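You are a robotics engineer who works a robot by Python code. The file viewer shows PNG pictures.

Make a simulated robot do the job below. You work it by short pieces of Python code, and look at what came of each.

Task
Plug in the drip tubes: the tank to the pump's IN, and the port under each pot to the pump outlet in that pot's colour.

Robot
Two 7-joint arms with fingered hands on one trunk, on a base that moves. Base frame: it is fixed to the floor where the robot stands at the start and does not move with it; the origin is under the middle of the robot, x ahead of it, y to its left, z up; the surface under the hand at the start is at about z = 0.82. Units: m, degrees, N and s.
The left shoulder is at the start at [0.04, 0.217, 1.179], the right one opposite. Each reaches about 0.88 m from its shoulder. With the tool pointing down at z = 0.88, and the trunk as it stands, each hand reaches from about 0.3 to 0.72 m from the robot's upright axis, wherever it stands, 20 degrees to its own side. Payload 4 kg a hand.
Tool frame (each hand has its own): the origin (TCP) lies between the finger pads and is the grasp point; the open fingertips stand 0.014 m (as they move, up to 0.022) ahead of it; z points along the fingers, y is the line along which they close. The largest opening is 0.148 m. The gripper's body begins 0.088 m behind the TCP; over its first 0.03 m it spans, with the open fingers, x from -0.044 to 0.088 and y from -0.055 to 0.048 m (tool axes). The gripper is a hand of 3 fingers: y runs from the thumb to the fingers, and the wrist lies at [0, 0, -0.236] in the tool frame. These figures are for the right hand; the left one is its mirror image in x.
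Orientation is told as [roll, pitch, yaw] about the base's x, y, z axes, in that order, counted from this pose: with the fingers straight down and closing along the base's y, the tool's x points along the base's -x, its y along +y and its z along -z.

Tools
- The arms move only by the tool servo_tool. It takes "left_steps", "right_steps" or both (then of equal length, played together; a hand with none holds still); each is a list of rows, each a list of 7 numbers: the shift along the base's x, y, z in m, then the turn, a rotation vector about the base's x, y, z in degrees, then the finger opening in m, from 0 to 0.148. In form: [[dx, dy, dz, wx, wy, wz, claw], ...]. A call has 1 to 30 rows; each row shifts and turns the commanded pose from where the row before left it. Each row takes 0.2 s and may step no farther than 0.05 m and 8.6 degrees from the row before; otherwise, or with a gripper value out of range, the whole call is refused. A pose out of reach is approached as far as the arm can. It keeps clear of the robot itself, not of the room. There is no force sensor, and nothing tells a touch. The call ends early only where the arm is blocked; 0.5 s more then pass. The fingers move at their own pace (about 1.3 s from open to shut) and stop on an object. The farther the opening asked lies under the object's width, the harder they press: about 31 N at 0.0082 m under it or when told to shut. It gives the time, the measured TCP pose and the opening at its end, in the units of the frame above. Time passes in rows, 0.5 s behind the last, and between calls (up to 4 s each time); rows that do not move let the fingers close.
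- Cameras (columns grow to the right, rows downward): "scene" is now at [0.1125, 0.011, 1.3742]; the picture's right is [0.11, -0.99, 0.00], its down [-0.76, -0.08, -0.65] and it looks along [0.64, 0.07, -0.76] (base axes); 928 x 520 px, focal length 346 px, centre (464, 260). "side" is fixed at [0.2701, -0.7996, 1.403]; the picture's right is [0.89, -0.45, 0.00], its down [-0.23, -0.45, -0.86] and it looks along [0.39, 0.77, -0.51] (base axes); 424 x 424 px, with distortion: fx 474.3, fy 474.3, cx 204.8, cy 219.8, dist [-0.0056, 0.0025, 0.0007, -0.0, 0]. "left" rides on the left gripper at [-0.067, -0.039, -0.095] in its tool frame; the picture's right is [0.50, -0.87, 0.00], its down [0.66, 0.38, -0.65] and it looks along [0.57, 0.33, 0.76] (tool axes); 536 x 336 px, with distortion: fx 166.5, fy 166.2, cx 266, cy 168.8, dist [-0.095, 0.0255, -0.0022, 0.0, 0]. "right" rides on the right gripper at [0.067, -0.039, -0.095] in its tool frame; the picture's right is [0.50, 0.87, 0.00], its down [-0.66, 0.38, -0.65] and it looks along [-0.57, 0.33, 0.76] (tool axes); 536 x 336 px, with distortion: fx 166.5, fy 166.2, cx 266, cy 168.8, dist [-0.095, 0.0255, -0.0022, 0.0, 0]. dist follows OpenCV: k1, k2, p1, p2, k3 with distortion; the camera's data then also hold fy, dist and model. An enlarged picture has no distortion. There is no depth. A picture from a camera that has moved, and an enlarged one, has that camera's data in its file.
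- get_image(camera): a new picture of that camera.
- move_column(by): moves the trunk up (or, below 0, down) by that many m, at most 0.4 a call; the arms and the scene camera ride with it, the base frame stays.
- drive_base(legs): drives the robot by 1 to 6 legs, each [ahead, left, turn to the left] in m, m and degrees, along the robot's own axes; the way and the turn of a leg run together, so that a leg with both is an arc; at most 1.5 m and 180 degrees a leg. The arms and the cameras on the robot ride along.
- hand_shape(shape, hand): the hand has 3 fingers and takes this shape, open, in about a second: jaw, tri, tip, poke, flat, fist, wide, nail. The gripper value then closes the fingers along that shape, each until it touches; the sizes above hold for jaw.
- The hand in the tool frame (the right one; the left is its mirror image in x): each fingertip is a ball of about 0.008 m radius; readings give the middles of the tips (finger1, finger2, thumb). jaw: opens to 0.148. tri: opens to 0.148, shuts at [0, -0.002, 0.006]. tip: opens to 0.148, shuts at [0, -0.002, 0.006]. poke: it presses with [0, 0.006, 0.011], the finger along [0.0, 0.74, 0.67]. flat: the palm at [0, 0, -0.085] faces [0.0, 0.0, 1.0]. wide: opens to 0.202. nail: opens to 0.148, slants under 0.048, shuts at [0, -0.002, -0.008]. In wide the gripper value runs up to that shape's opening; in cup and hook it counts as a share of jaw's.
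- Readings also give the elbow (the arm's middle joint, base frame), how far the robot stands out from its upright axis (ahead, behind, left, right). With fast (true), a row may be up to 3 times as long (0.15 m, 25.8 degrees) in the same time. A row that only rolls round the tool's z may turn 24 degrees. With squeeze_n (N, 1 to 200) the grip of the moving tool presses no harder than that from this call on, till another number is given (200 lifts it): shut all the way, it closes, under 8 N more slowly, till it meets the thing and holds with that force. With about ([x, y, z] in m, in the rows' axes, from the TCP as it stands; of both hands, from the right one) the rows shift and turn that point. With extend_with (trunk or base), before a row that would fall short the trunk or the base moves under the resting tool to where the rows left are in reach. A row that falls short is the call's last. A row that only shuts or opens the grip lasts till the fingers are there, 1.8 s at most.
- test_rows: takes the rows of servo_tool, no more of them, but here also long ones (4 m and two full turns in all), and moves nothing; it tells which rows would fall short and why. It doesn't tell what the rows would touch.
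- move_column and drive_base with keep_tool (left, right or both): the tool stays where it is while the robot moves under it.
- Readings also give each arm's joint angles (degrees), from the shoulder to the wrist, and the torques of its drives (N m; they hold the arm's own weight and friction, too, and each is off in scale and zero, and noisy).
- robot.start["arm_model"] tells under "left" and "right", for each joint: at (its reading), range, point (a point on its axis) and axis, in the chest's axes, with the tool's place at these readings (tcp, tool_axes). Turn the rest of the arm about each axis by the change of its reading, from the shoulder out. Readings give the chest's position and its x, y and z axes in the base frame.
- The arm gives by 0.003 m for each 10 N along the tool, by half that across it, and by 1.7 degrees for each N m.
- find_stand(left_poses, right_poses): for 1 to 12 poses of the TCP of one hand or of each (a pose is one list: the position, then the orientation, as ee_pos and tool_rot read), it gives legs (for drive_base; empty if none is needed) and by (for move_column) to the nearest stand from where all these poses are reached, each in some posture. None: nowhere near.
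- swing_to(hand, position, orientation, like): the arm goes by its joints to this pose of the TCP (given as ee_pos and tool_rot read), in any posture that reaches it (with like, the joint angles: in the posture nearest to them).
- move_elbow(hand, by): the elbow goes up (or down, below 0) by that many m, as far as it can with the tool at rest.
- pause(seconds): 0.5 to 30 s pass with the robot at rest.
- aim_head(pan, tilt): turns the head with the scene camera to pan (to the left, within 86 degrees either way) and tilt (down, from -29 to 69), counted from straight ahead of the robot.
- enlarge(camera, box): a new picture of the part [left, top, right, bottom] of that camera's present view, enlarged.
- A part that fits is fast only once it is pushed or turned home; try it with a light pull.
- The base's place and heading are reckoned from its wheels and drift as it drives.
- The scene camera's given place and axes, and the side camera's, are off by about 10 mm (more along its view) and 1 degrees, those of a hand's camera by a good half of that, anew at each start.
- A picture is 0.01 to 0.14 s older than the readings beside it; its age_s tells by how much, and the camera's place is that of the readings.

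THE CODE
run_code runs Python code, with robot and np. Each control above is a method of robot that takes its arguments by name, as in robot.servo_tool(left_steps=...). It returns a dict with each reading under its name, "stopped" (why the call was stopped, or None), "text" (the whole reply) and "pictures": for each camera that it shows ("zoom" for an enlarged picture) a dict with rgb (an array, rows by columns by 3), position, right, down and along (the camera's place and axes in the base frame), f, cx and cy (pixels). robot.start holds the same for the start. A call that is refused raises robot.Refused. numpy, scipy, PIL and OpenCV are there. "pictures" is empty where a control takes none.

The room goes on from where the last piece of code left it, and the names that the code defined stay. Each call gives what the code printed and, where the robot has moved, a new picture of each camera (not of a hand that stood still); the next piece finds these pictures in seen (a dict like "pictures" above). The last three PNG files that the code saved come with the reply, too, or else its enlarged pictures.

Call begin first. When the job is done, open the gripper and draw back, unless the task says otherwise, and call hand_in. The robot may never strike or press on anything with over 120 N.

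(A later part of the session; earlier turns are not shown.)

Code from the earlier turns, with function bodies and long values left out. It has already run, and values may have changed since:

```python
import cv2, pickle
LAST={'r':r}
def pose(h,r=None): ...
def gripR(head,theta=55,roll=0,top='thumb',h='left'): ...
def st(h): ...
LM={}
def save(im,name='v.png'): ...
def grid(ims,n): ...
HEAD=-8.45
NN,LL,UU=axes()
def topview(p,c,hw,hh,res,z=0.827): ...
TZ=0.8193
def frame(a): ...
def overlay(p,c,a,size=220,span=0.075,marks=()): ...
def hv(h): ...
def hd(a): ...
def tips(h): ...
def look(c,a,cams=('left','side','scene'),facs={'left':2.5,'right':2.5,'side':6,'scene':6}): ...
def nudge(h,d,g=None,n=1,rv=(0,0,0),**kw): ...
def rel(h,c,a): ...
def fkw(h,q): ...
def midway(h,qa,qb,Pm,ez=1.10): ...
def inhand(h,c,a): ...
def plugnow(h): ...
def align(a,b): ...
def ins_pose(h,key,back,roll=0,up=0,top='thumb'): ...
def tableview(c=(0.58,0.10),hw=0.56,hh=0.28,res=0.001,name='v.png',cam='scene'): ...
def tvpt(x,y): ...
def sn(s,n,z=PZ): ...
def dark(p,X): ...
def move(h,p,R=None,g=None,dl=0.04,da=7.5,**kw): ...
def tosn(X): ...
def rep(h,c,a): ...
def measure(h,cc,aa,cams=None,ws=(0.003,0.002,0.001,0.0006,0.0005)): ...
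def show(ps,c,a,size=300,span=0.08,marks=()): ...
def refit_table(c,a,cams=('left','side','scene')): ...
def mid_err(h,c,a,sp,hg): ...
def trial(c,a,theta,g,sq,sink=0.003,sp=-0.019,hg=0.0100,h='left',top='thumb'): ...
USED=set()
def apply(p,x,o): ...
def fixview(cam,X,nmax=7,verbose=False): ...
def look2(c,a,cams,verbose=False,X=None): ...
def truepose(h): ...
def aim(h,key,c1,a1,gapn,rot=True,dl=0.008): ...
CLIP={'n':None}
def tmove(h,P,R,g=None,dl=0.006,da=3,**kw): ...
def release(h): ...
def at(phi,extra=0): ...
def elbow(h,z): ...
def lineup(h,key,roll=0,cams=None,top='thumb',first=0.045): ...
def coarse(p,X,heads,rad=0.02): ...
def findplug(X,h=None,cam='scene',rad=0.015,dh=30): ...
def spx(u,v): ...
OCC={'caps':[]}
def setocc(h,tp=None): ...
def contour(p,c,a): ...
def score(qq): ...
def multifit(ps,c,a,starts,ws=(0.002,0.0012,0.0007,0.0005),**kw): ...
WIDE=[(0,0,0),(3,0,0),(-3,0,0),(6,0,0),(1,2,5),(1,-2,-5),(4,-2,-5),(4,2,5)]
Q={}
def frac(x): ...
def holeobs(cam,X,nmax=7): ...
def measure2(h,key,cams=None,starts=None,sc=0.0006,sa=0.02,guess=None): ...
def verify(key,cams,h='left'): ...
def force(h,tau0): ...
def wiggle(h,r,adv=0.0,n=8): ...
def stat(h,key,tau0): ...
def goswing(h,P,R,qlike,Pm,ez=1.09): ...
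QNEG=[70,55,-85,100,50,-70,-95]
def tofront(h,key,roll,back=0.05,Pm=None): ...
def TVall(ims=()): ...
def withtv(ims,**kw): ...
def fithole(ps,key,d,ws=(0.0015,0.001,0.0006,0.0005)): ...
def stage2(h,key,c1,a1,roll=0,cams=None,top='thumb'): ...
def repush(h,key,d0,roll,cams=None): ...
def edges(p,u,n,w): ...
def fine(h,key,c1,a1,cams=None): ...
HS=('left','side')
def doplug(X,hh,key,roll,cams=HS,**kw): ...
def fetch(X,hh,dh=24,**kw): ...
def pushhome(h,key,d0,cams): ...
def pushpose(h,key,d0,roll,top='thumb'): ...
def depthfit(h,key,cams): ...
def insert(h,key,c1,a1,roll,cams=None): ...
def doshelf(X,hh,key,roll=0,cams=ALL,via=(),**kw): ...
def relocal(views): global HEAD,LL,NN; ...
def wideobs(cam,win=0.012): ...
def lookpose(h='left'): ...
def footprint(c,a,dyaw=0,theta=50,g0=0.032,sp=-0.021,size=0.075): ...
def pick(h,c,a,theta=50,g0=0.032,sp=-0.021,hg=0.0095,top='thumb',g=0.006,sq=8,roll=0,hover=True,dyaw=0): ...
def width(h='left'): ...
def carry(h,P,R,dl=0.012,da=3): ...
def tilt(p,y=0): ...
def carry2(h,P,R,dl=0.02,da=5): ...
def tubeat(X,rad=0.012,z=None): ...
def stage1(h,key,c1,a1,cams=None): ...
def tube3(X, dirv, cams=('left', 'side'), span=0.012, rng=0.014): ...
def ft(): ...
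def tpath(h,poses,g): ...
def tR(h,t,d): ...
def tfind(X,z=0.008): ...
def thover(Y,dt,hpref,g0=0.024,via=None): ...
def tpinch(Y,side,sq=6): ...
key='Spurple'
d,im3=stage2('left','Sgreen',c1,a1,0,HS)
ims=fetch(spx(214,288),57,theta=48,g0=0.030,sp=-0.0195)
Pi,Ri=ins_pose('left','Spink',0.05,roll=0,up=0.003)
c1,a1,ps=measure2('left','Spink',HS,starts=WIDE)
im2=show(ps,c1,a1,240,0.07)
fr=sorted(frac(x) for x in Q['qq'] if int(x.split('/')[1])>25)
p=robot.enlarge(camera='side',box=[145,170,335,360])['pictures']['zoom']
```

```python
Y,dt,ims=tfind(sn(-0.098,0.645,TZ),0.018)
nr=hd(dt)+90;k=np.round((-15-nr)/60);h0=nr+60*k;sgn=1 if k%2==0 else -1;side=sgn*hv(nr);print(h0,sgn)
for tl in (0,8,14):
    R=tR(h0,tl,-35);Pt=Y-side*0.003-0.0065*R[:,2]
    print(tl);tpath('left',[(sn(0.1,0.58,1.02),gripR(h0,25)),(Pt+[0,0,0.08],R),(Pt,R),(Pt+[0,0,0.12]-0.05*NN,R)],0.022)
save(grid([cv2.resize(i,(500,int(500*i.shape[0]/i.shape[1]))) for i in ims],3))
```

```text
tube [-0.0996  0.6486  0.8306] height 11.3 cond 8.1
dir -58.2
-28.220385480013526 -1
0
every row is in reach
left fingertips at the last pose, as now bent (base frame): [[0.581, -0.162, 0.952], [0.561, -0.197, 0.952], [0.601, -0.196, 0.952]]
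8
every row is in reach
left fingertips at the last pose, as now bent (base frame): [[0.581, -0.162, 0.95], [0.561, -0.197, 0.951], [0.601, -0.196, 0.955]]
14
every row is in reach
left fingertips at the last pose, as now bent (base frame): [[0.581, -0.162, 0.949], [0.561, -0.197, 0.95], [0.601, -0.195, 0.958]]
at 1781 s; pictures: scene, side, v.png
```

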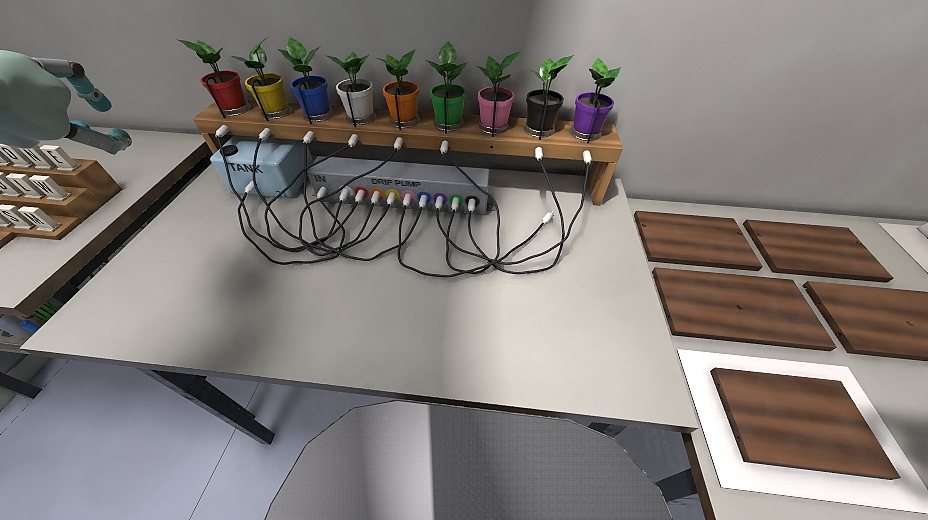

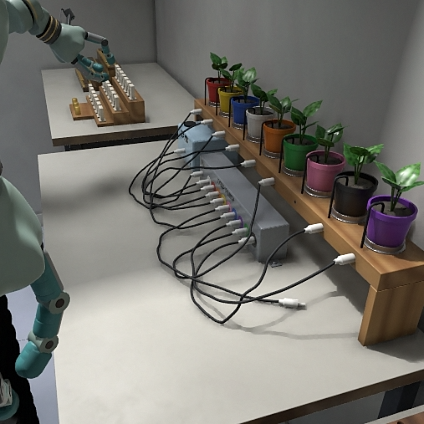

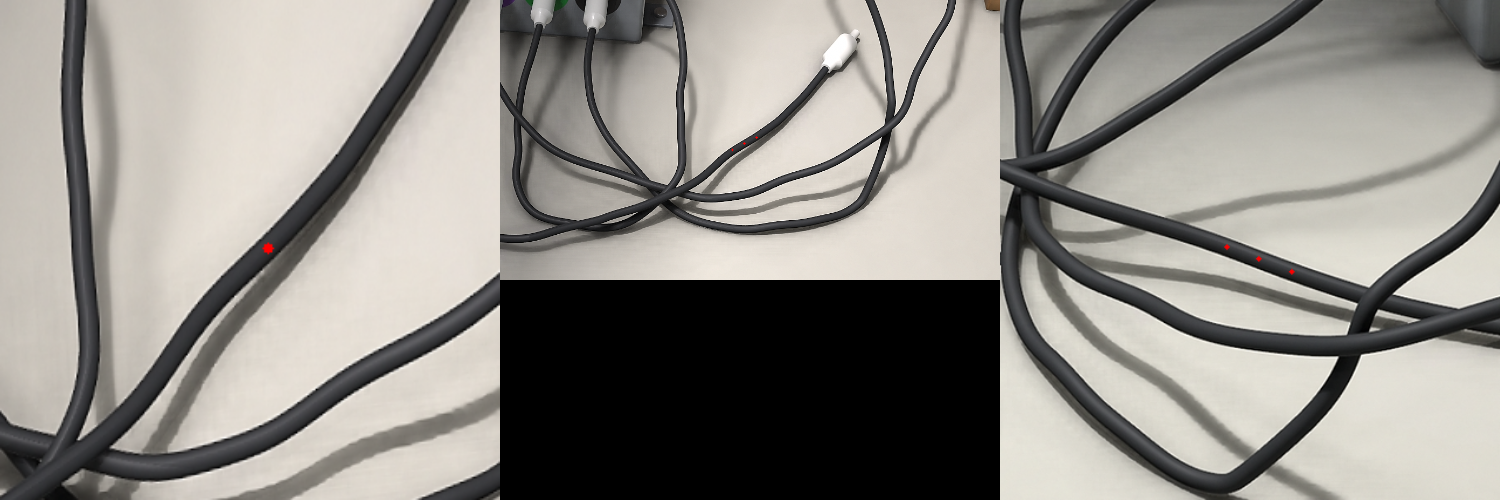

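```python
R=gripR(h0,0);g0=0.022
Pt=Y-side*0.003+0.0065*UU
move('left',sn(0.1,0.58,1.02),gripR(h0,25),g0);move('left',Pt+[0,0,0.09],R,g0);move('left',Pt+[0,0,0.04],R,g0,dl=0.015);st('left')
Y2,ims2=tube3(Y,dt,cams=('left','side'),rng=0.010)
save(grid(ims2,2))
```

```text
left [0.6282, -0.1922, 0.8754] [-0.1, -0.3, 62.0] gap 0.0225 q [87.6, -10.0, -92.3, 35.0, 123.0, -105.0, -121.7] elb [0.4327, 0.0151, 1.1292] chest [0.0308, -0.0538, 1.1435]
tube [-0.098   0.6505  0.8285] height 9.2 cond 1.2
at 1788 s; pictures: scene, left, side, v.png
```

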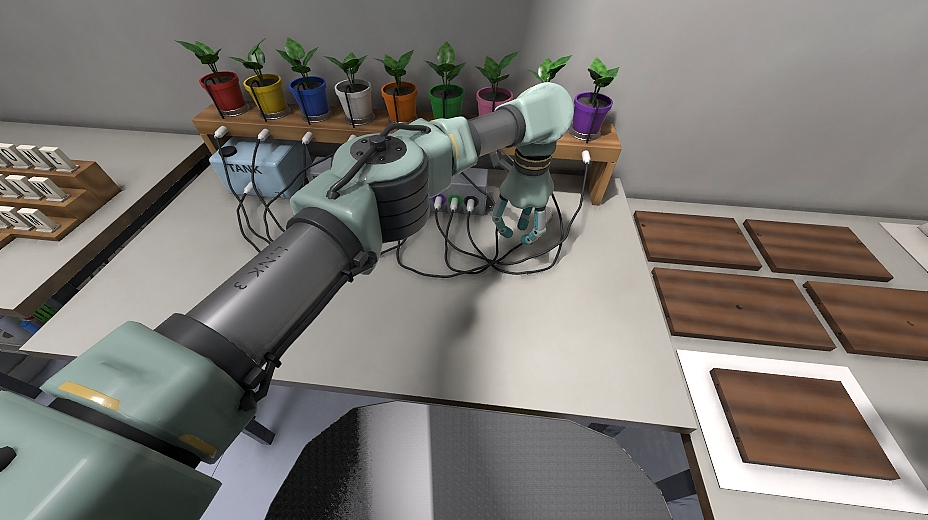

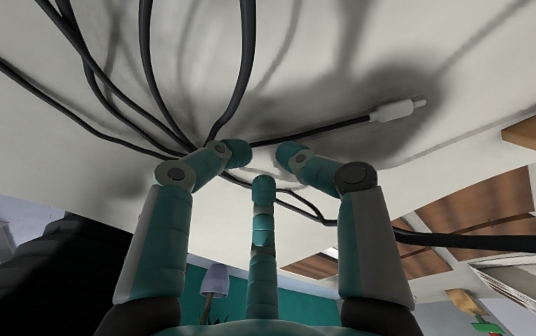

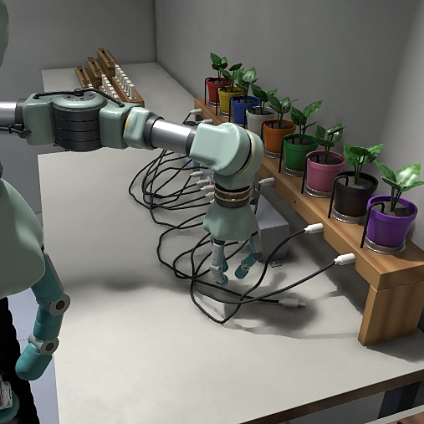

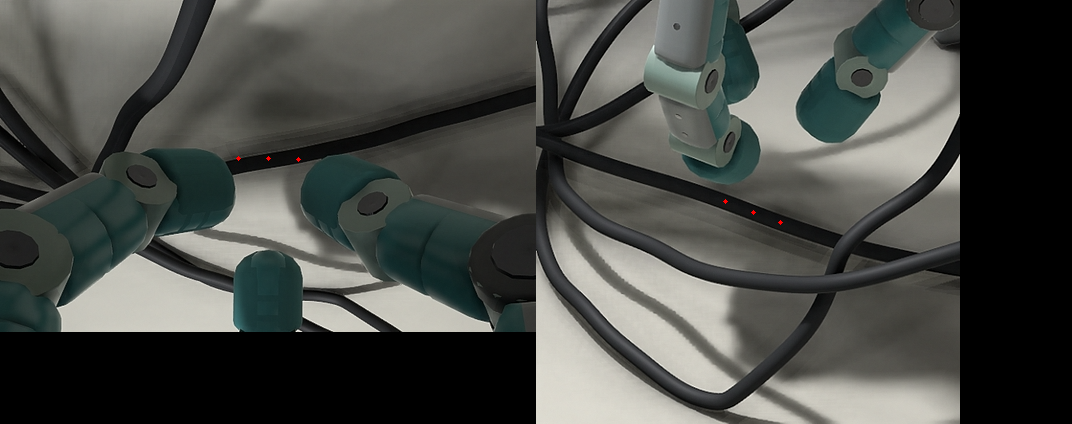

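```python
Ym=0.5*(Y+Y2);Pt=Ym-side*0.003+0.0065*UU
move('left',Pt+[0,0,0.012],R,g0,dl=0.01)
im=tpinch(Ym,side);save(im,'a.png')
rr=[np.hypot(t[0],t[1]) for t in ft()];print(np.mean(rr))
if np.mean(rr)<7.2: raise RuntimeError('not pinched')
move('left',sn(-0.085,0.63,0.885),R,dl=0.01)
move('left',sn(-0.05,0.57,0.96),R,dl=0.01)
move('left',sn(-0.04,0.52,1.03),gripR(h0-10,0),dl=0.012);print(ft())
p=robot.enlarge(camera='side',box=[70,150,330,410])['pictures']['zoom']
save(p['rgb'],'b.png')
```

```text
[[-0.0776  0.6486  0.8302]
 [-0.1094  0.6363  0.8296]
 [-0.1028  0.6702  0.8295]]
[[-9.1, 5.0, 8.6], [8.4, 4.7, 8.2], [-0.2, -9.2, 6.7]]
9.73694003300833
[[-8.0, 5.3, 8.4], [9.1, 3.9, 8.0], [-0.2, -9.2, 6.7]]
at 1800 s; pictures: scene, left, side, a.png, b.png
```

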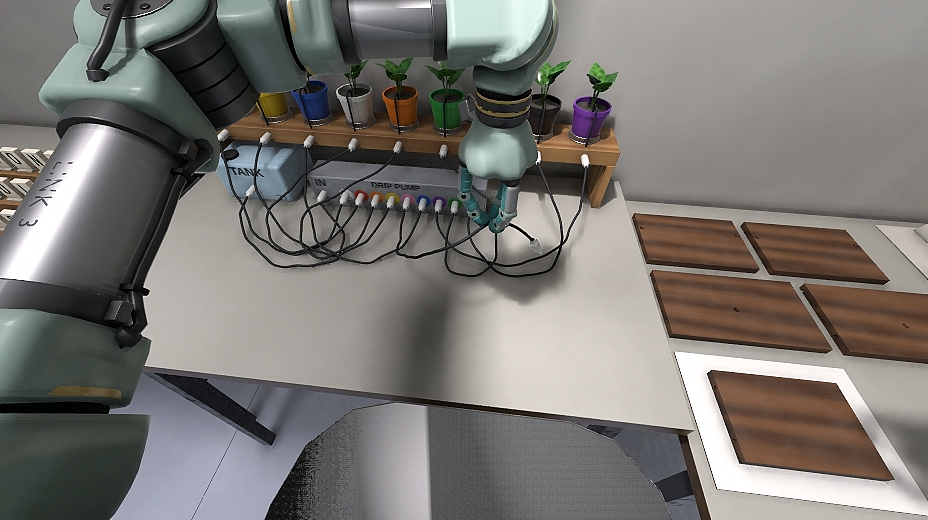

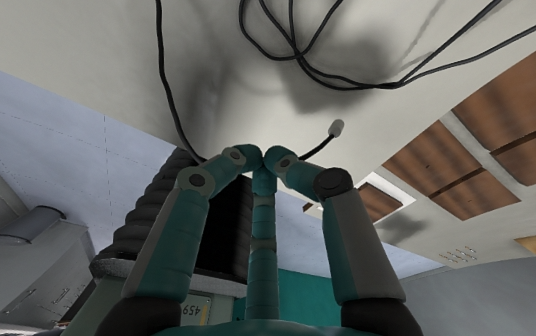

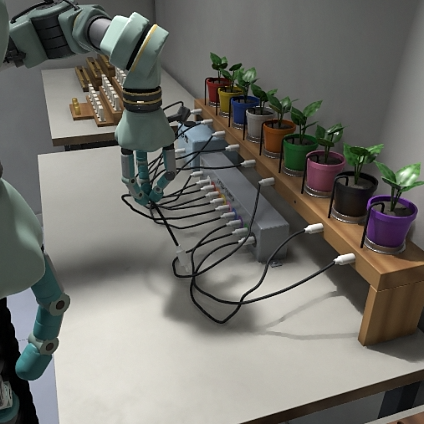

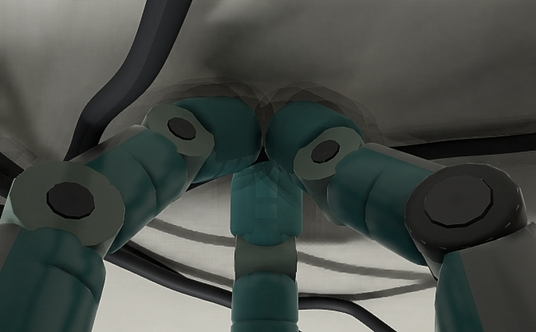

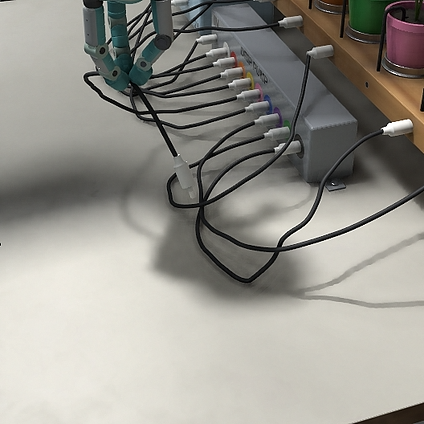

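```python
move('left',sn(-0.135,0.46,0.97),gripR(h0-22,0),dl=0.012,da=4)
move('left',sn(-0.135,0.46,0.925),gripR(h0-22,0),dl=0.008)
move('left',sn(-0.10,0.45,0.885),gripR(h0-22,0),dl=0.008)
move('left',sn(-0.075,0.445,0.84),gripR(h0-22,0),dl=0.008)
nudge('left',[0,0,0],g=0.024,squeeze_n=8);nudge('left',[0,0,0.08],n=3)
move('left',sn(0.15,0.55,1.02),gripR(HEAD,40),0.03);elbow('left',1.13)
lookpose();TVall([])
```

```text
SHORT by 0.0040 m 0.7 deg []
Traceback (most recent call last):
  File "code182", line 6, in <module>
    move('left',sn(0.15,0.55,1.02),gripR(HEAD,40),0.03);elbow('left',1.13)
    ~~~~^^^^^^^^^^^^^^^^^^^^^^^^^^^^^^^^^^^^^^^^^^^^^^^
  File "code29", line 12, in move
    print('SHORT by %.4f m %.1f deg'%(e,ea),[l for l in r['text'].split('\n') if 'short' in l or 'limit' in l]);raise RuntimeError('short')
                                                                                                                ^^^^^^^^^^^^^^^^^^^^^^^^^^^
RuntimeError: short
at 1813 s; pictures: scene, left, side
```

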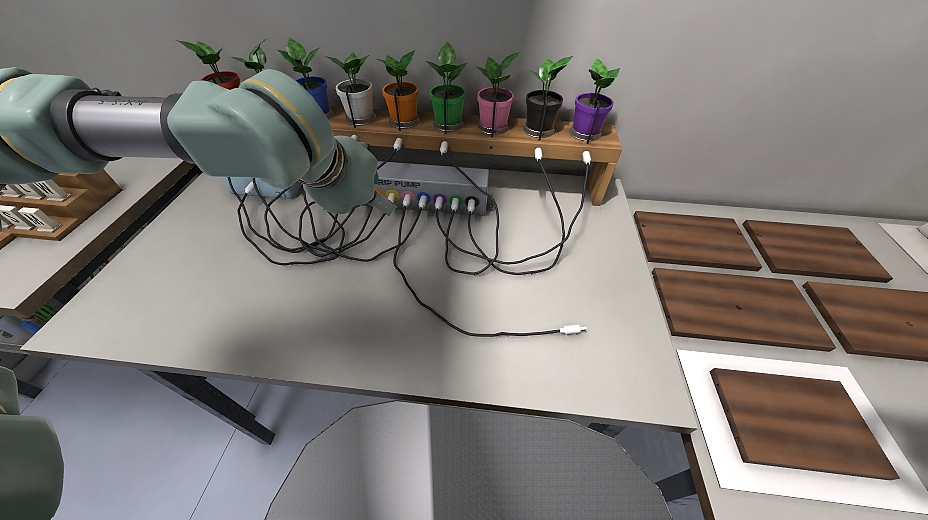

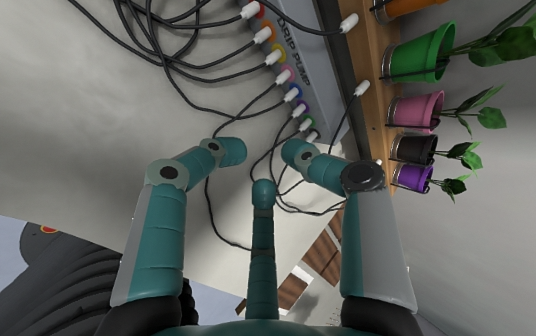

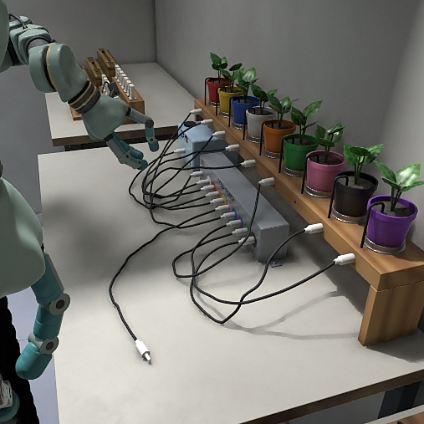

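```python
elbow('left',1.12);lookpose()
ims=fetch(spx(573,329),-90,theta=48,g0=0.031,sp=-0.0205)
p,R=pose('left');nudge('left',[0,0,0.91-p[2]],n=2)
goswing('left',sn(-0.06,0.60,0.99),gripR(HEAD,50,0),QNEG,sn(-0.13,0.56,0.95));print(width('left'))
key='Spink';Pi,Ri=ins_pose('left',key,0.05,roll=0,up=0.003)
carry('left',Pi-0.03*NN+0.03*UU,Ri,dl=0.02)
move('left',Pi,Ri,dl=0.012);st('left');CLIP['n']=None
c1,a1,ps=measure2('left',key,HS,starts=WIDE);print(rel('left',c1,a1),width('left'))
im2=show(ps,c1,a1,240,0.07);save(grid(ims+im2,5));LAST['ca']=(c1,a1)
fr=sorted(frac(x) for x in Q['qq'] if int(x.split('/')[1])>25)
if len(fr)<2 or fr[-2]<0.5 or abs(a1[2])>0.12: raise RuntimeError('first fit doubtful')
c1,a1,im3=fine('left',key,c1,a1,HS)
def creep(key,c1,a1,to,n=3):
    t=c1+0.0138*a1-LM[key];nudge('left',-(t@LL)*LL-t[2]*UU+(to-t@NN)*NN,n=n)
    return measure2('left',key,HS)
c1,a1,ps=creep(key,c1,a1,-0.001)
save(grid(im2+im3+show(ps,c1,a1,240,0.04,[LM[key]]),6));LAST['ca']=(c1,a1)
```

```text
found [-0.2068  0.4691  0.8268] head -85.1 ['144/190']
leg [ 77.  67. -92. 115. -53.   6. -51.] zmin 1.000 zmax 1.166 nmax 0.656
leg [  81.   20.  -89.  116. -133.   52.   13.] zmin 0.937 zmax 1.000 nmax 0.580
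left [0.4324, -0.2542, 0.9402] [-50.0, 0.0, 5.0] gap 0.031 q [82.0, 20.1, -91.0, 117.0, -134.3, 51.3, 16.3] elb [0.4576, 0.2034, 1.0959] chest [0.0306, -0.0539, 1.1461]
down [[-19.5, 20.8, 0.8], [-19.9, -18.6, -0.1], [3.0, 1.7, 25.5]] [-1.   1.1 -1.8]
shut [[-16.6, 13.1, 1.9], [-16.2, -11.7, 2.6], [-6.8, 2.0, 13.9]] 0.0128 [-1.3  1.9  0. ]
held ['64/125', '98/109'] [ 0.5 -6.2 21.7] [[-20.7, 11.5, 1.9], [-20.1, -13.5, 1.3], [-11.6, -0.0, 14.1]] 0.0128 width 25.0
leg [  85.   31. -109.  104.  -75.   -6.  -21.] zmin 0.912 zmax 0.950 nmax 0.560
leg [  80.   12.  -79.  113.   81. -131.  -45.] zmin 0.950 zmax 1.094 nmax 0.675
Traceback (most recent call last):
  File "code183", line 4, in <module>
    goswing('left',sn(-0.06,0.60,0.99),gripR(HEAD,50,0),QNEG,sn(-0.13,0.56,0.95));print(width('left'))
    ~~~~~~~^^^^^^^^^^^^^^^^^^^^^^^^^^^^^^^^^^^^^^^^^^^^^^^^^^^^^^^^^^^^^^^^^^^^^^
  File "code69", line 12, in goswing
    pm,Rm,_=fkw(h,qm);swing(h,pm,Rm,qm)
                      ~~~~~^^^^^^^^^^^^
  File "code13", line 3, in swing
    r=upd(robot.swing_to(hand=h,position=[float(x) for x in p],orientation=[float(x) for x in R2rpy(R)],like=[float(x) for x in like]))
          ~~~~~~~~~~~~~~^^^^^^^^^^^^^^^^^^^^^^^^^^^^^^^^^^^^^^^^^^^^^^^^^^^^^^^^^^^^^^^^^^^^^^^^^^^^^^^^^^^^^^^^^^^^^^^^^^^^^^^^^^^^^^
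Refused: it found no way there; nothing moved
at 1839 s; pictures: scene, left, side, v.png
```

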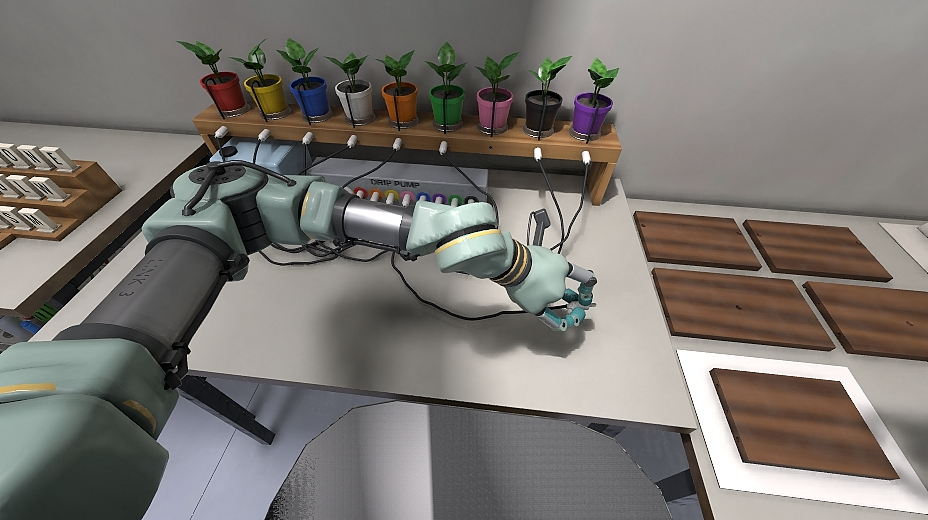

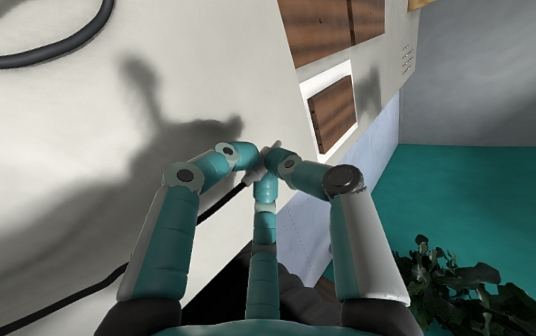

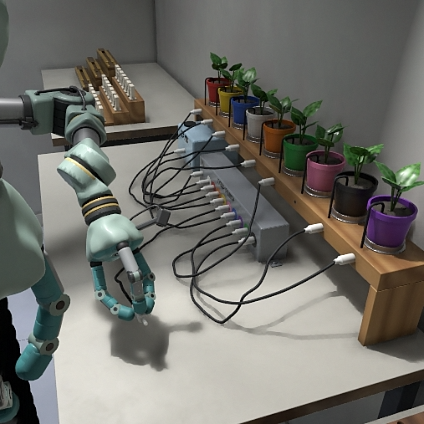

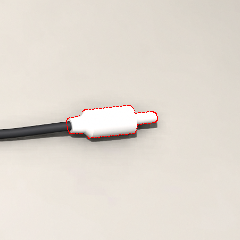

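```python
carry('left',sn(-0.21,0.51,0.92),gripR(-80,49),dl=0.015)
for Pm in (sn(-0.16,0.58,0.95),sn(-0.14,0.60,0.95),sn(-0.12,0.60,0.97),sn(-0.18,0.58,0.97)):
    try:
        goswing('left',sn(-0.10,0.62,0.98),gripR(HEAD,50,-15),QNEG,Pm);break
    except robot.Refused as e: print('refused',e)
print(width('left'))
key='Spink';Pi,Ri=ins_pose('left',key,0.05,roll=0,up=0.003)
carry('left',Pi-0.03*NN+0.03*UU,Ri,dl=0.02)
move('left',Pi,Ri,dl=0.012);st('left');CLIP['n']=None
c1,a1,ps=measure2('left',key,HS,starts=WIDE);print(rel('left',c1,a1),width('left'))
im2=show(ps,c1,a1,240,0.07);save(grid(im2,5));LAST['ca']=(c1,a1)
fr=sorted(frac(x) for x in Q['qq'] if int(x.split('/')[1])>25)
if len(fr)<2 or fr[-2]<0.5 or abs(a1[2])>0.12: raise RuntimeError('first fit doubtful')
c1,a1,im3=fine('left',key,c1,a1,HS)
def creep(key,c1,a1,to,n=3):
    t=c1+0.0138*a1-LM[key];nudge('left',-(t@LL)*LL-t[2]*UU+(to-t@NN)*NN,n=n)
    return measure2('left',key,HS)
c1,a1,ps=creep(key,c1,a1,-0.001)
save(grid(im2+im3+show(ps,c1,a1,240,0.04,[LM[key]]),6));LAST['ca']=(c1,a1)
```

```text
widths [np.float64(25.5)]
leg [  85.   26. -109.   98.  -70.   -6.  -23.] zmin 0.919 zmax 0.950 nmax 0.580
leg [  80.   12.  -82.  108.   67. -108.  -47.] zmin 0.950 zmax 1.077 nmax 0.677
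refused it found no way there; nothing moved
leg [  85.   27. -109.   97.  -70.   -6.  -23.] zmin 0.919 zmax 0.950 nmax 0.600
leg [  80.   12.  -82.  108.   67. -108.  -47.] zmin 0.950 zmax 1.077 nmax 0.684
refused it found no way there; nothing moved
leg [  85.   31. -106.  100.  -70.   -6.  -24.] zmin 0.923 zmax 0.970 nmax 0.600
leg [  80.   12.  -82.  108.   67. -108.  -47.] zmin 0.970 zmax 1.087 nmax 0.685
refused it found no way there; nothing moved
leg [  85.   24. -106.   97.  -70.   -6.  -23.] zmin 0.923 zmax 0.970 nmax 0.580
leg [  80.   12.  -82.  108.   67. -108.  -47.] zmin 0.970 zmax 1.089 nmax 0.677
refused it found no way there; nothing moved
25.5
widths [np.float64(25.5), np.float64(25.3), np.float64(25.0), np.float64(25.0), np.float64(24.9)]
left [0.7354, -0.1346, 0.9689] [-50.2, 0.0, 81.7] gap 0.0133 q [95.2, 12.5, -102.7, 82.9, -157.3, 79.1, 62.7] elb [0.4604, 0.1571, 1.1698] chest [0.031, -0.0546, 1.1451]
tip n,l,u [-36.2  -1.6   4.8] yaw,pitch [-1.5  0.2] ['100/120', '104/119'] slip 1.7mm 1.6deg gap 0.0133 fix [-1.  -0.4  1.4] 1 own 0.07
[[-21.4, 12.0, 2.1], [-19.9, -13.1, 1.8], [-10.5, 0.4, 15.3]] 25.1
tip n,l,u [-3.7  0.2 -0.5] yaw,pitch [-0.2  0. ] ['93/121', '91/112'] slip 1.6mm 0.2deg gap 0.0133 fix [-0.9  0.8  1.5] 1 own 0.06
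tip n,l,u [-0.4  0.7  0.1] yaw,pitch [-0.3  0.1] ['55/124', '84/114'] slip 1.7mm 0.2deg gap 0.0133 fix [-0.5  1.8  1. ] 0  0.00
at 1853 s; pictures: scene, left, side, v.png
```

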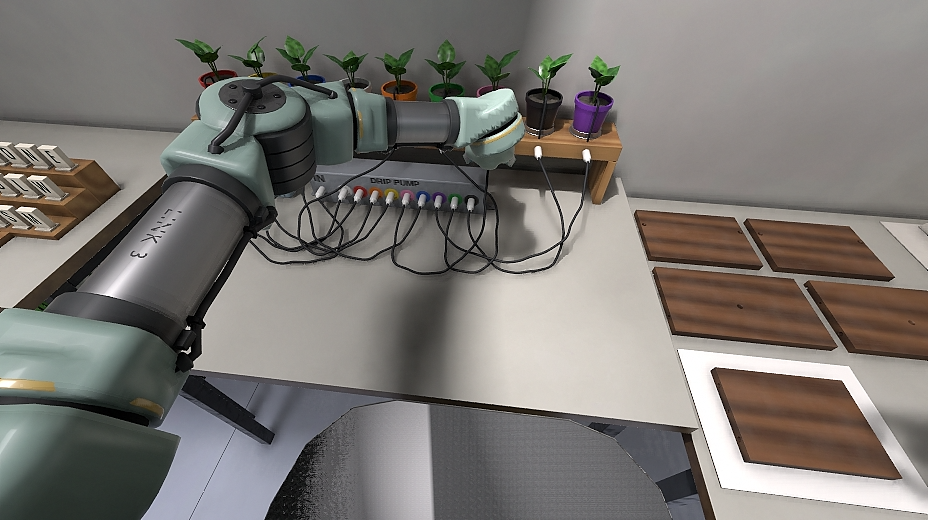

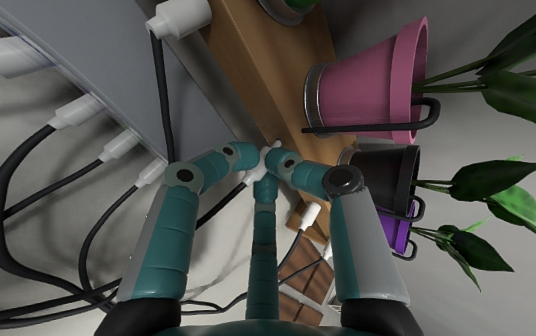

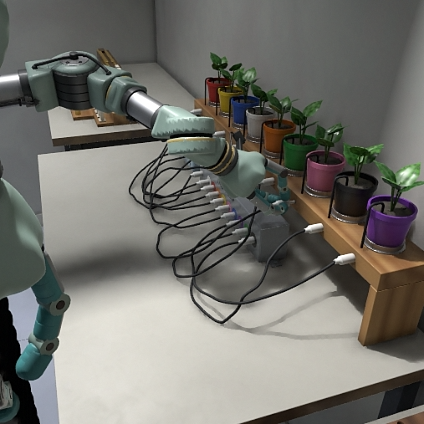

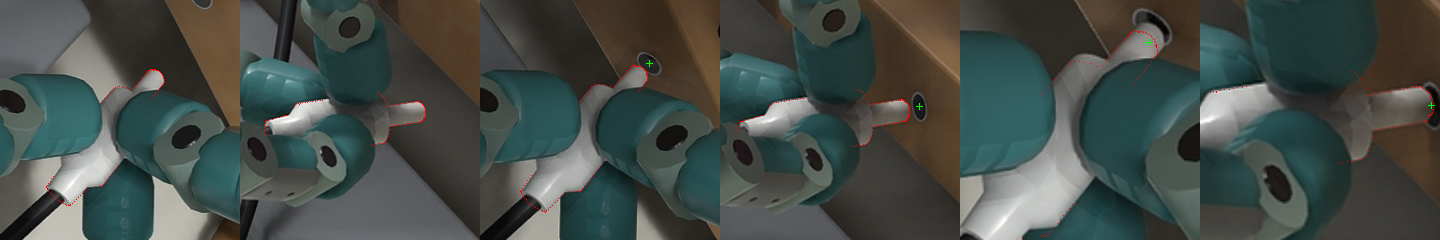

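```python
USED.add(key);CLIP['n']=LM[key]@NN
Pp,Rp=pushpose('left',key,0.004,0);p,R=pose('left');tpath('left',[(p+0.01*NN,R),(Pp,Rp)],0.006)
nudge('left',0.0035*NN,n=4)
c1,a1,ps=measure2('left',key,HS);print(width('left'))
save(grid([overlay(p_,c1,a1,400,0.055) for p_ in ps],2))
```

```text
every row is in reach
left fingertips at the last pose, as now bent (base frame): [[0.779, -0.127, 0.955], [0.775, -0.152, 0.955], [0.784, -0.14, 0.97]]
tip n,l,u [ 2.7  0.1 -0.1] yaw,pitch [ 0.2 -0.2] ['54/80', '55/77'] slip 1.2mm 0.5deg gap 0.0134 fix [-0.8  1.3  0.7] 0  0.00
25.1
at 1854 s; pictures: scene, left, side, v.png
```

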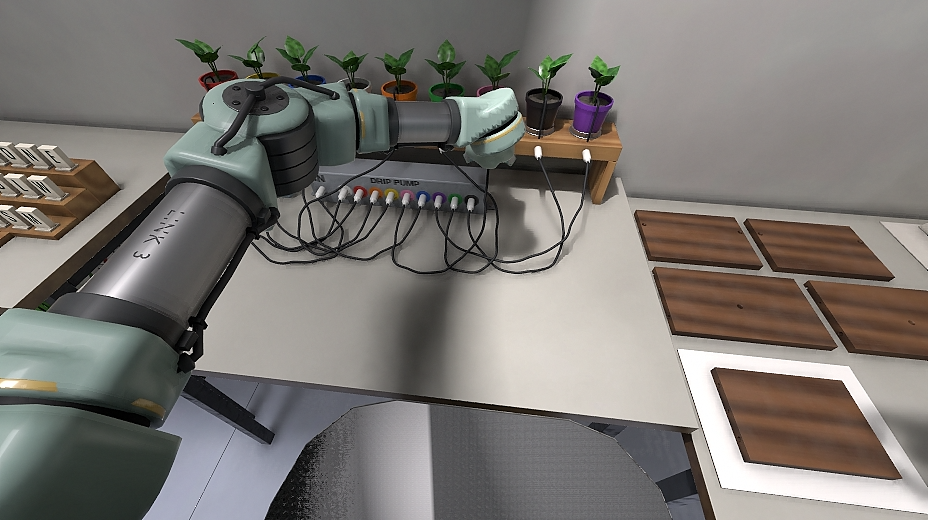

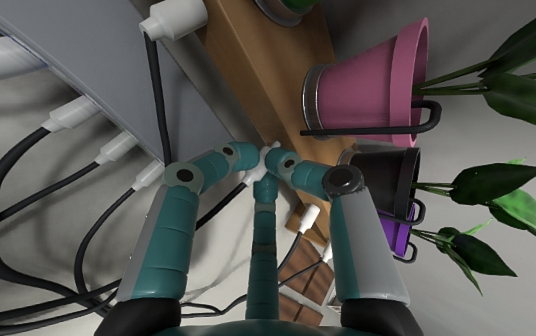

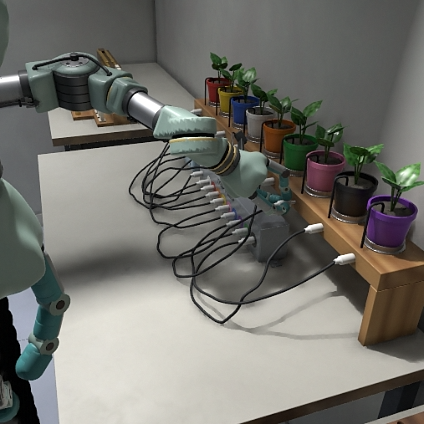

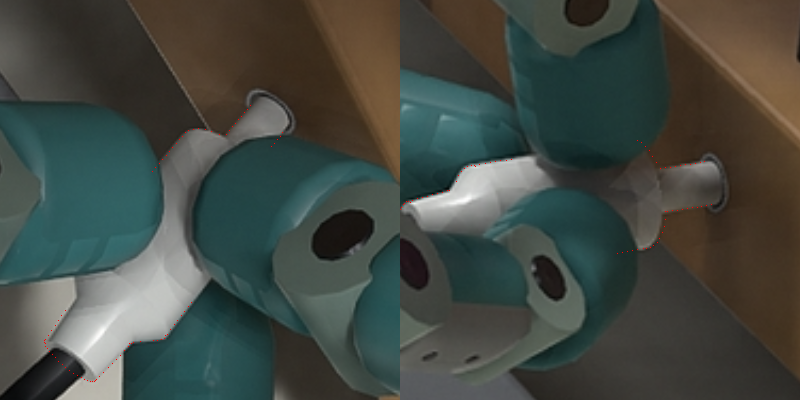

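```python
nudge('left',0.0058*NN,n=6)
c1,a1,ps=measure2('left',key,HS);print(width('left'),rel('left',c1,a1));t=c1+0.0138*a1-LM[key]
im1=show(ps,c1,a1,220,0.06);save(grid(im1,2))
if t@NN<0.006 or frac(Q['qq'][0])<0.45: raise RuntimeError('check')
d,im3=stage2('left',key,c1,a1,0,HS)
nudge('left',-0.06*NN+0.04*UU,n=3);st('left')
save(grid(im1+im3,6))
```

```text
tip n,l,u [ 7.8  0.8 -0.4] yaw,pitch [0.5 0.2] ['36/66', '33/59'] slip 0.6mm 0.6deg gap 0.012 fix [-2.2  1.8 -0.2] 0  0.00
25.1 [[-21.2, 11.5, 2.5], [-20.0, -13.5, 2.1], [-11.1, -0.8, 14.8]]
tip n,l,u [ 8.   1.4 -0.8] yaw,pitch [1.6 1.8] ['62/105', '84/96'] slip 2.6mm 2.4deg gap 0.0264 fix [-1.3  1.4  0.8] 0  0.00
shoulder 0.24 [1.1 2.5] ['48/54'] [[-30.7, 9.6, -0.5], [-31.5, -9.6, 1.4], [-24.0, -0.8, 12.7]] 0.0075 F [16.1 -3.5 -1.2] [ 9.6 -2.2  0.3]
pull [-0.2 -0.5  0.6]
VERIFY Spink shoulder n,l,u mm [ 0.54 -0.17 -0.18] yaw,pitch [1.5 0.9] ['108/131']
left [0.6805, -0.1276, 1.013] [-60.1, 0.1, 81.6] gap 0.0202 q [109.9, 11.7, -119.2, 102.5, -164.3, 82.9, 87.3] elb [0.4457, 0.1571, 1.2541] chest [0.0311, -0.0547, 1.1438]
at 1870 s; pictures: scene, left, side, v.png
```

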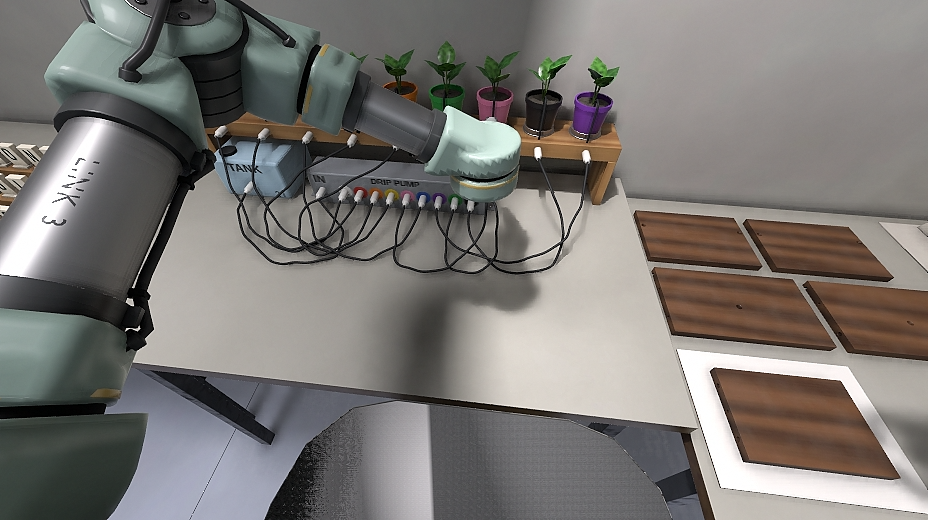

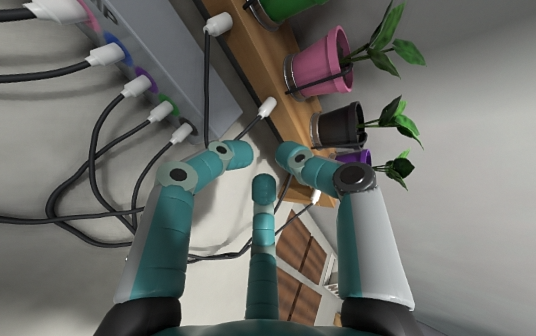

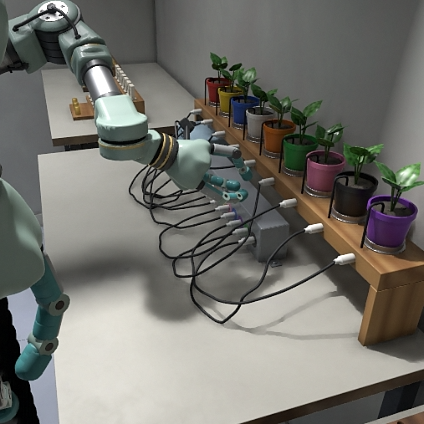

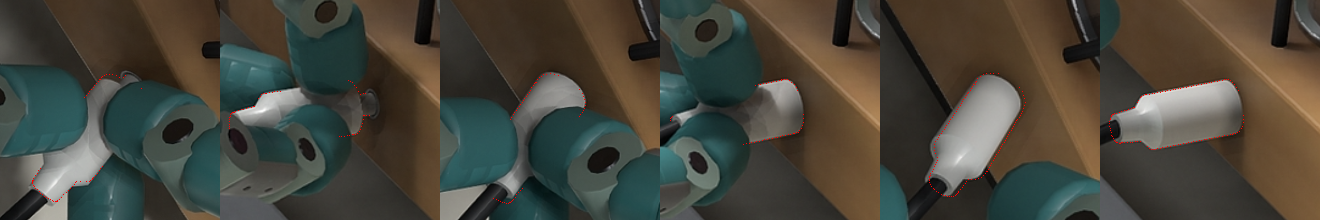

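```python
move('left',sn(-0.08,0.58,1.03),gripR(-60,50),0.03);elbow('left',1.13);st('left')
for Pm in (sn(0.05,0.58,1.03),sn(0.10,0.58,1.0),sn(0.0,0.60,1.02)):
    try:
        goswing('left',sn(0.28,0.55,1.05),gripR(0,48),QNEG,Pm);break
    except robot.Refused as e: print('refused',e)
lookpose();st('left')
OCC['caps']=[];ims=[]
for k in sorted(LM,key=lambda k:(LM[k][2]>0.9,-LM[k]@LL)):
    d,im=verify(k,('side',));im=im[0].copy();cv2.putText(im,k,(4,16),0,0.55,(255,255,0),1);ims.append(im)
save(grid(ims,7))
```

```text
left [0.5637, -0.1644, 1.0296] [-49.9, 0.1, 30.0] gap 0.0302 q [85.6, 30.3, -77.1, 113.8, -136.0, 69.2, 17.6] elb [0.4445, 0.266, 1.1267] chest [0.0306, -0.0551, 1.1477]
leg [ 80.  59. -95. 117. -53.  -6. -45.] zmin 1.012 zmax 1.036 nmax 0.580
leg [  65.   62.  -45.  133.   91. -120.  -76.] zmin 1.030 zmax 1.144 nmax 0.656
left [0.5847, 0.1963, 1.0494] [-47.8, -0.2, 90.0] gap 0.0302 q [66.9, 61.1, -45.4, 133.7, 93.5, -122.1, -73.9] elb [0.3262, 0.4378, 1.0898] chest [0.0303, -0.0531, 1.1453]
left [0.5965, 0.4165, 1.1195] [-50.0, -15.2, 90.1] gap 0.0302 q [58.6, 85.3, -30.9, 114.6, 90.6, -95.8, -125.2] elb [0.2005, 0.5109, 1.1422] chest [0.0293, -0.0517, 1.142]
VERIFY tank shoulder n,l,u mm [ 1.47  0.03 -0.02] yaw,pitch [-0.3  1.1] ['105/139']
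VERIFY PIN shoulder n,l,u mm [0.59 0.06 0.08] yaw,pitch [0.  0.4] ['98/140']
VERIFY Pwhite shoulder n,l,u mm [ 0.27 -0.05 -0.12] yaw,pitch [0.4 1.1] ['111/139']
VERIFY Pred shoulder n,l,u mm [ 0.34 -0.03 -0.06] yaw,pitch [0.5 1. ] ['105/140']
VERIFY Porange shoulder n,l,u mm [ 0.52 -0.04 -0.07] yaw,pitch [0.5 0.9] ['104/138']
VERIFY Pyellow shoulder n,l,u mm [ 0.57 -0.01 -0.01] yaw,pitch [0.3 0.4] ['102/133']
VERIFY Ppink shoulder n,l,u mm [0.61 0.01 0.02] yaw,pitch [0.2 0.3] ['107/135']
VERIFY Pblue shoulder n,l,u mm [ 0.25 -0.05 -0.08] yaw,pitch [0.5 0.6] ['106/131']
VERIFY Ppurple shoulder n,l,u mm [ 0.63  0.   -0.03] yaw,pitch [0.3 0.9] ['86/133']
VERIFY Pgreen shoulder n,l,u mm [0.33 0.06 0.02] yaw,pitch [-0.3  0.5] ['99/131']
VERIFY Pblack shoulder n,l,u mm [0.05 0.09 0.09] yaw,pitch [0.4 0.6] ['95/131']
VERIFY Sred shoulder n,l,u mm [ 0.6  -0.07 -0.18] yaw,pitch [0.6 1.1] ['118/139']
VERIFY Syellow shoulder n,l,u mm [ 1.36 -0.04 -0.12] yaw,pitch [-0.   0.6] ['92/138']
VERIFY Sblue shoulder n,l,u mm [ 0.66 -0.02 -0.06] yaw,pitch [0.3 0.9] ['104/139']
VERIFY Swhite shoulder n,l,u mm [ 0.76 -0.04 -0.08] yaw,pitch [0.3 0.5] ['109/133']
VERIFY Sorange shoulder n,l,u mm [ 0.63 -0.02 -0.03] yaw,pitch [0.3 0.3] ['108/132']
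VERIFY Sgreen shoulder n,l,u mm [ 0.3  -0.09 -0.12] yaw,pitch [1.3 1.3] ['111/132']
VERIFY Spink shoulder n,l,u mm [ 0.5  -0.16 -0.18] yaw,pitch [1.5 0.9] ['113/132']
VERIFY Sblack shoulder n,l,u mm [ 0.56 -0.16 -0.14] yaw,pitch [1.5 0.6] ['111/130']
VERIFY Spurple shoulder n,l,u mm [ 0.54 -0.08 -0.07] yaw,pitch [0.8 0.5] ['95/126']
at 1883 s; pictures: scene, left, side, v.png
```

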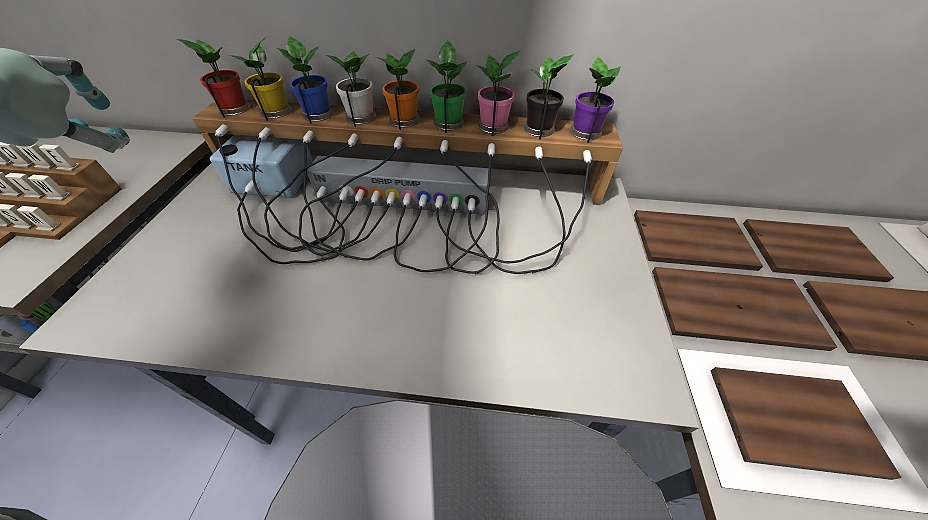

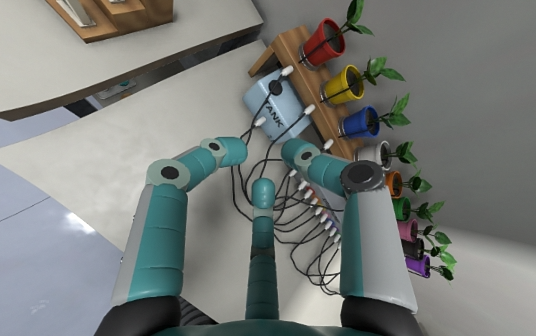

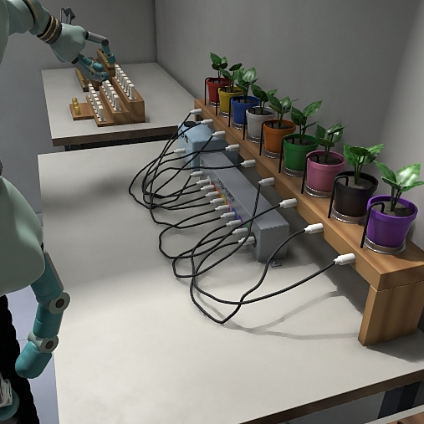

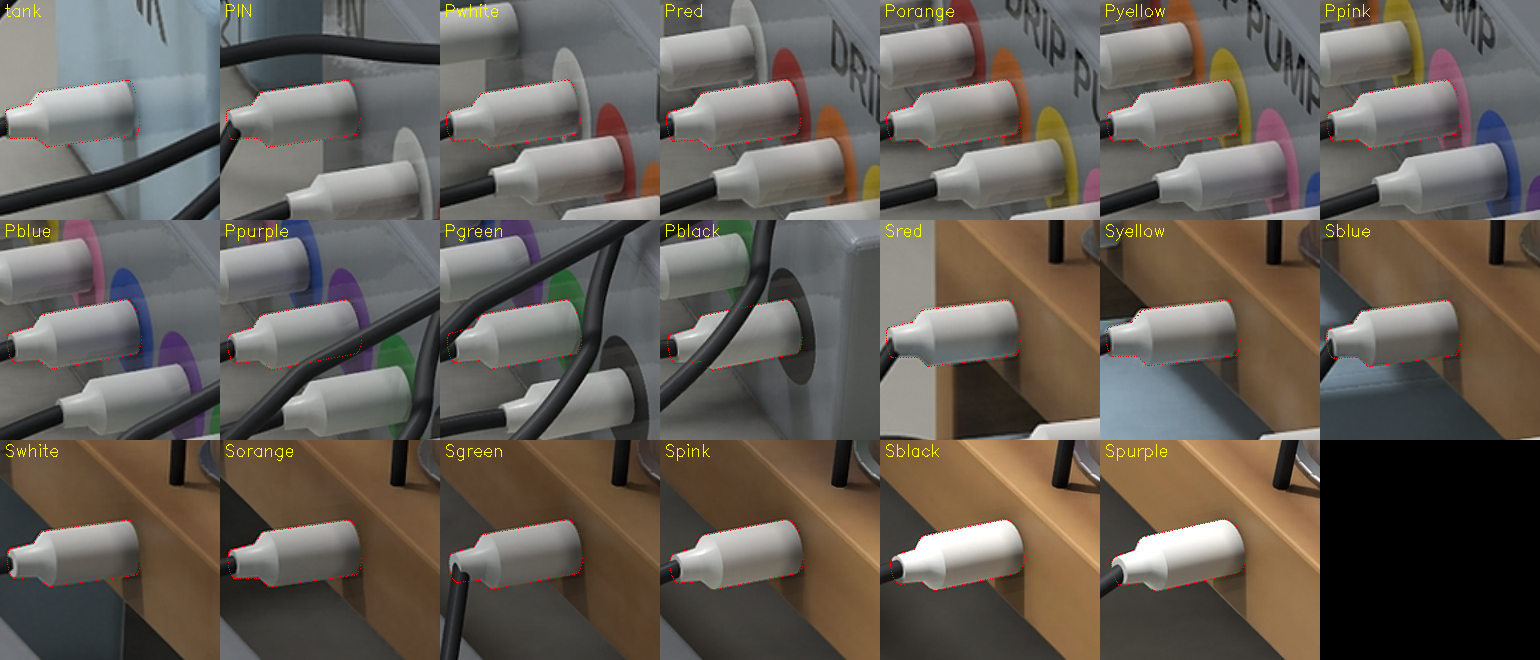

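```python
p=robot.enlarge(camera='scene',box=[195,75,455,280])['pictures']['zoom'];save(p['rgb'],'a.png')
p=robot.enlarge(camera='scene',box=[375,75,635,285])['pictures']['zoom'];save(p['rgb'],'b.png')
s0=robot.start['pictures']['side']['rgb'];s1=robot.get_image(camera='side')['pictures']['side']['rgb']
p=robot.enlarge(camera='side',box=[120,100,280,260])['pictures']['zoom']
save(grid([s0,s1,p['rgb']],3),'c.png')
```

```text
at 1883 s; pictures: a.png, b.png, c.png
```

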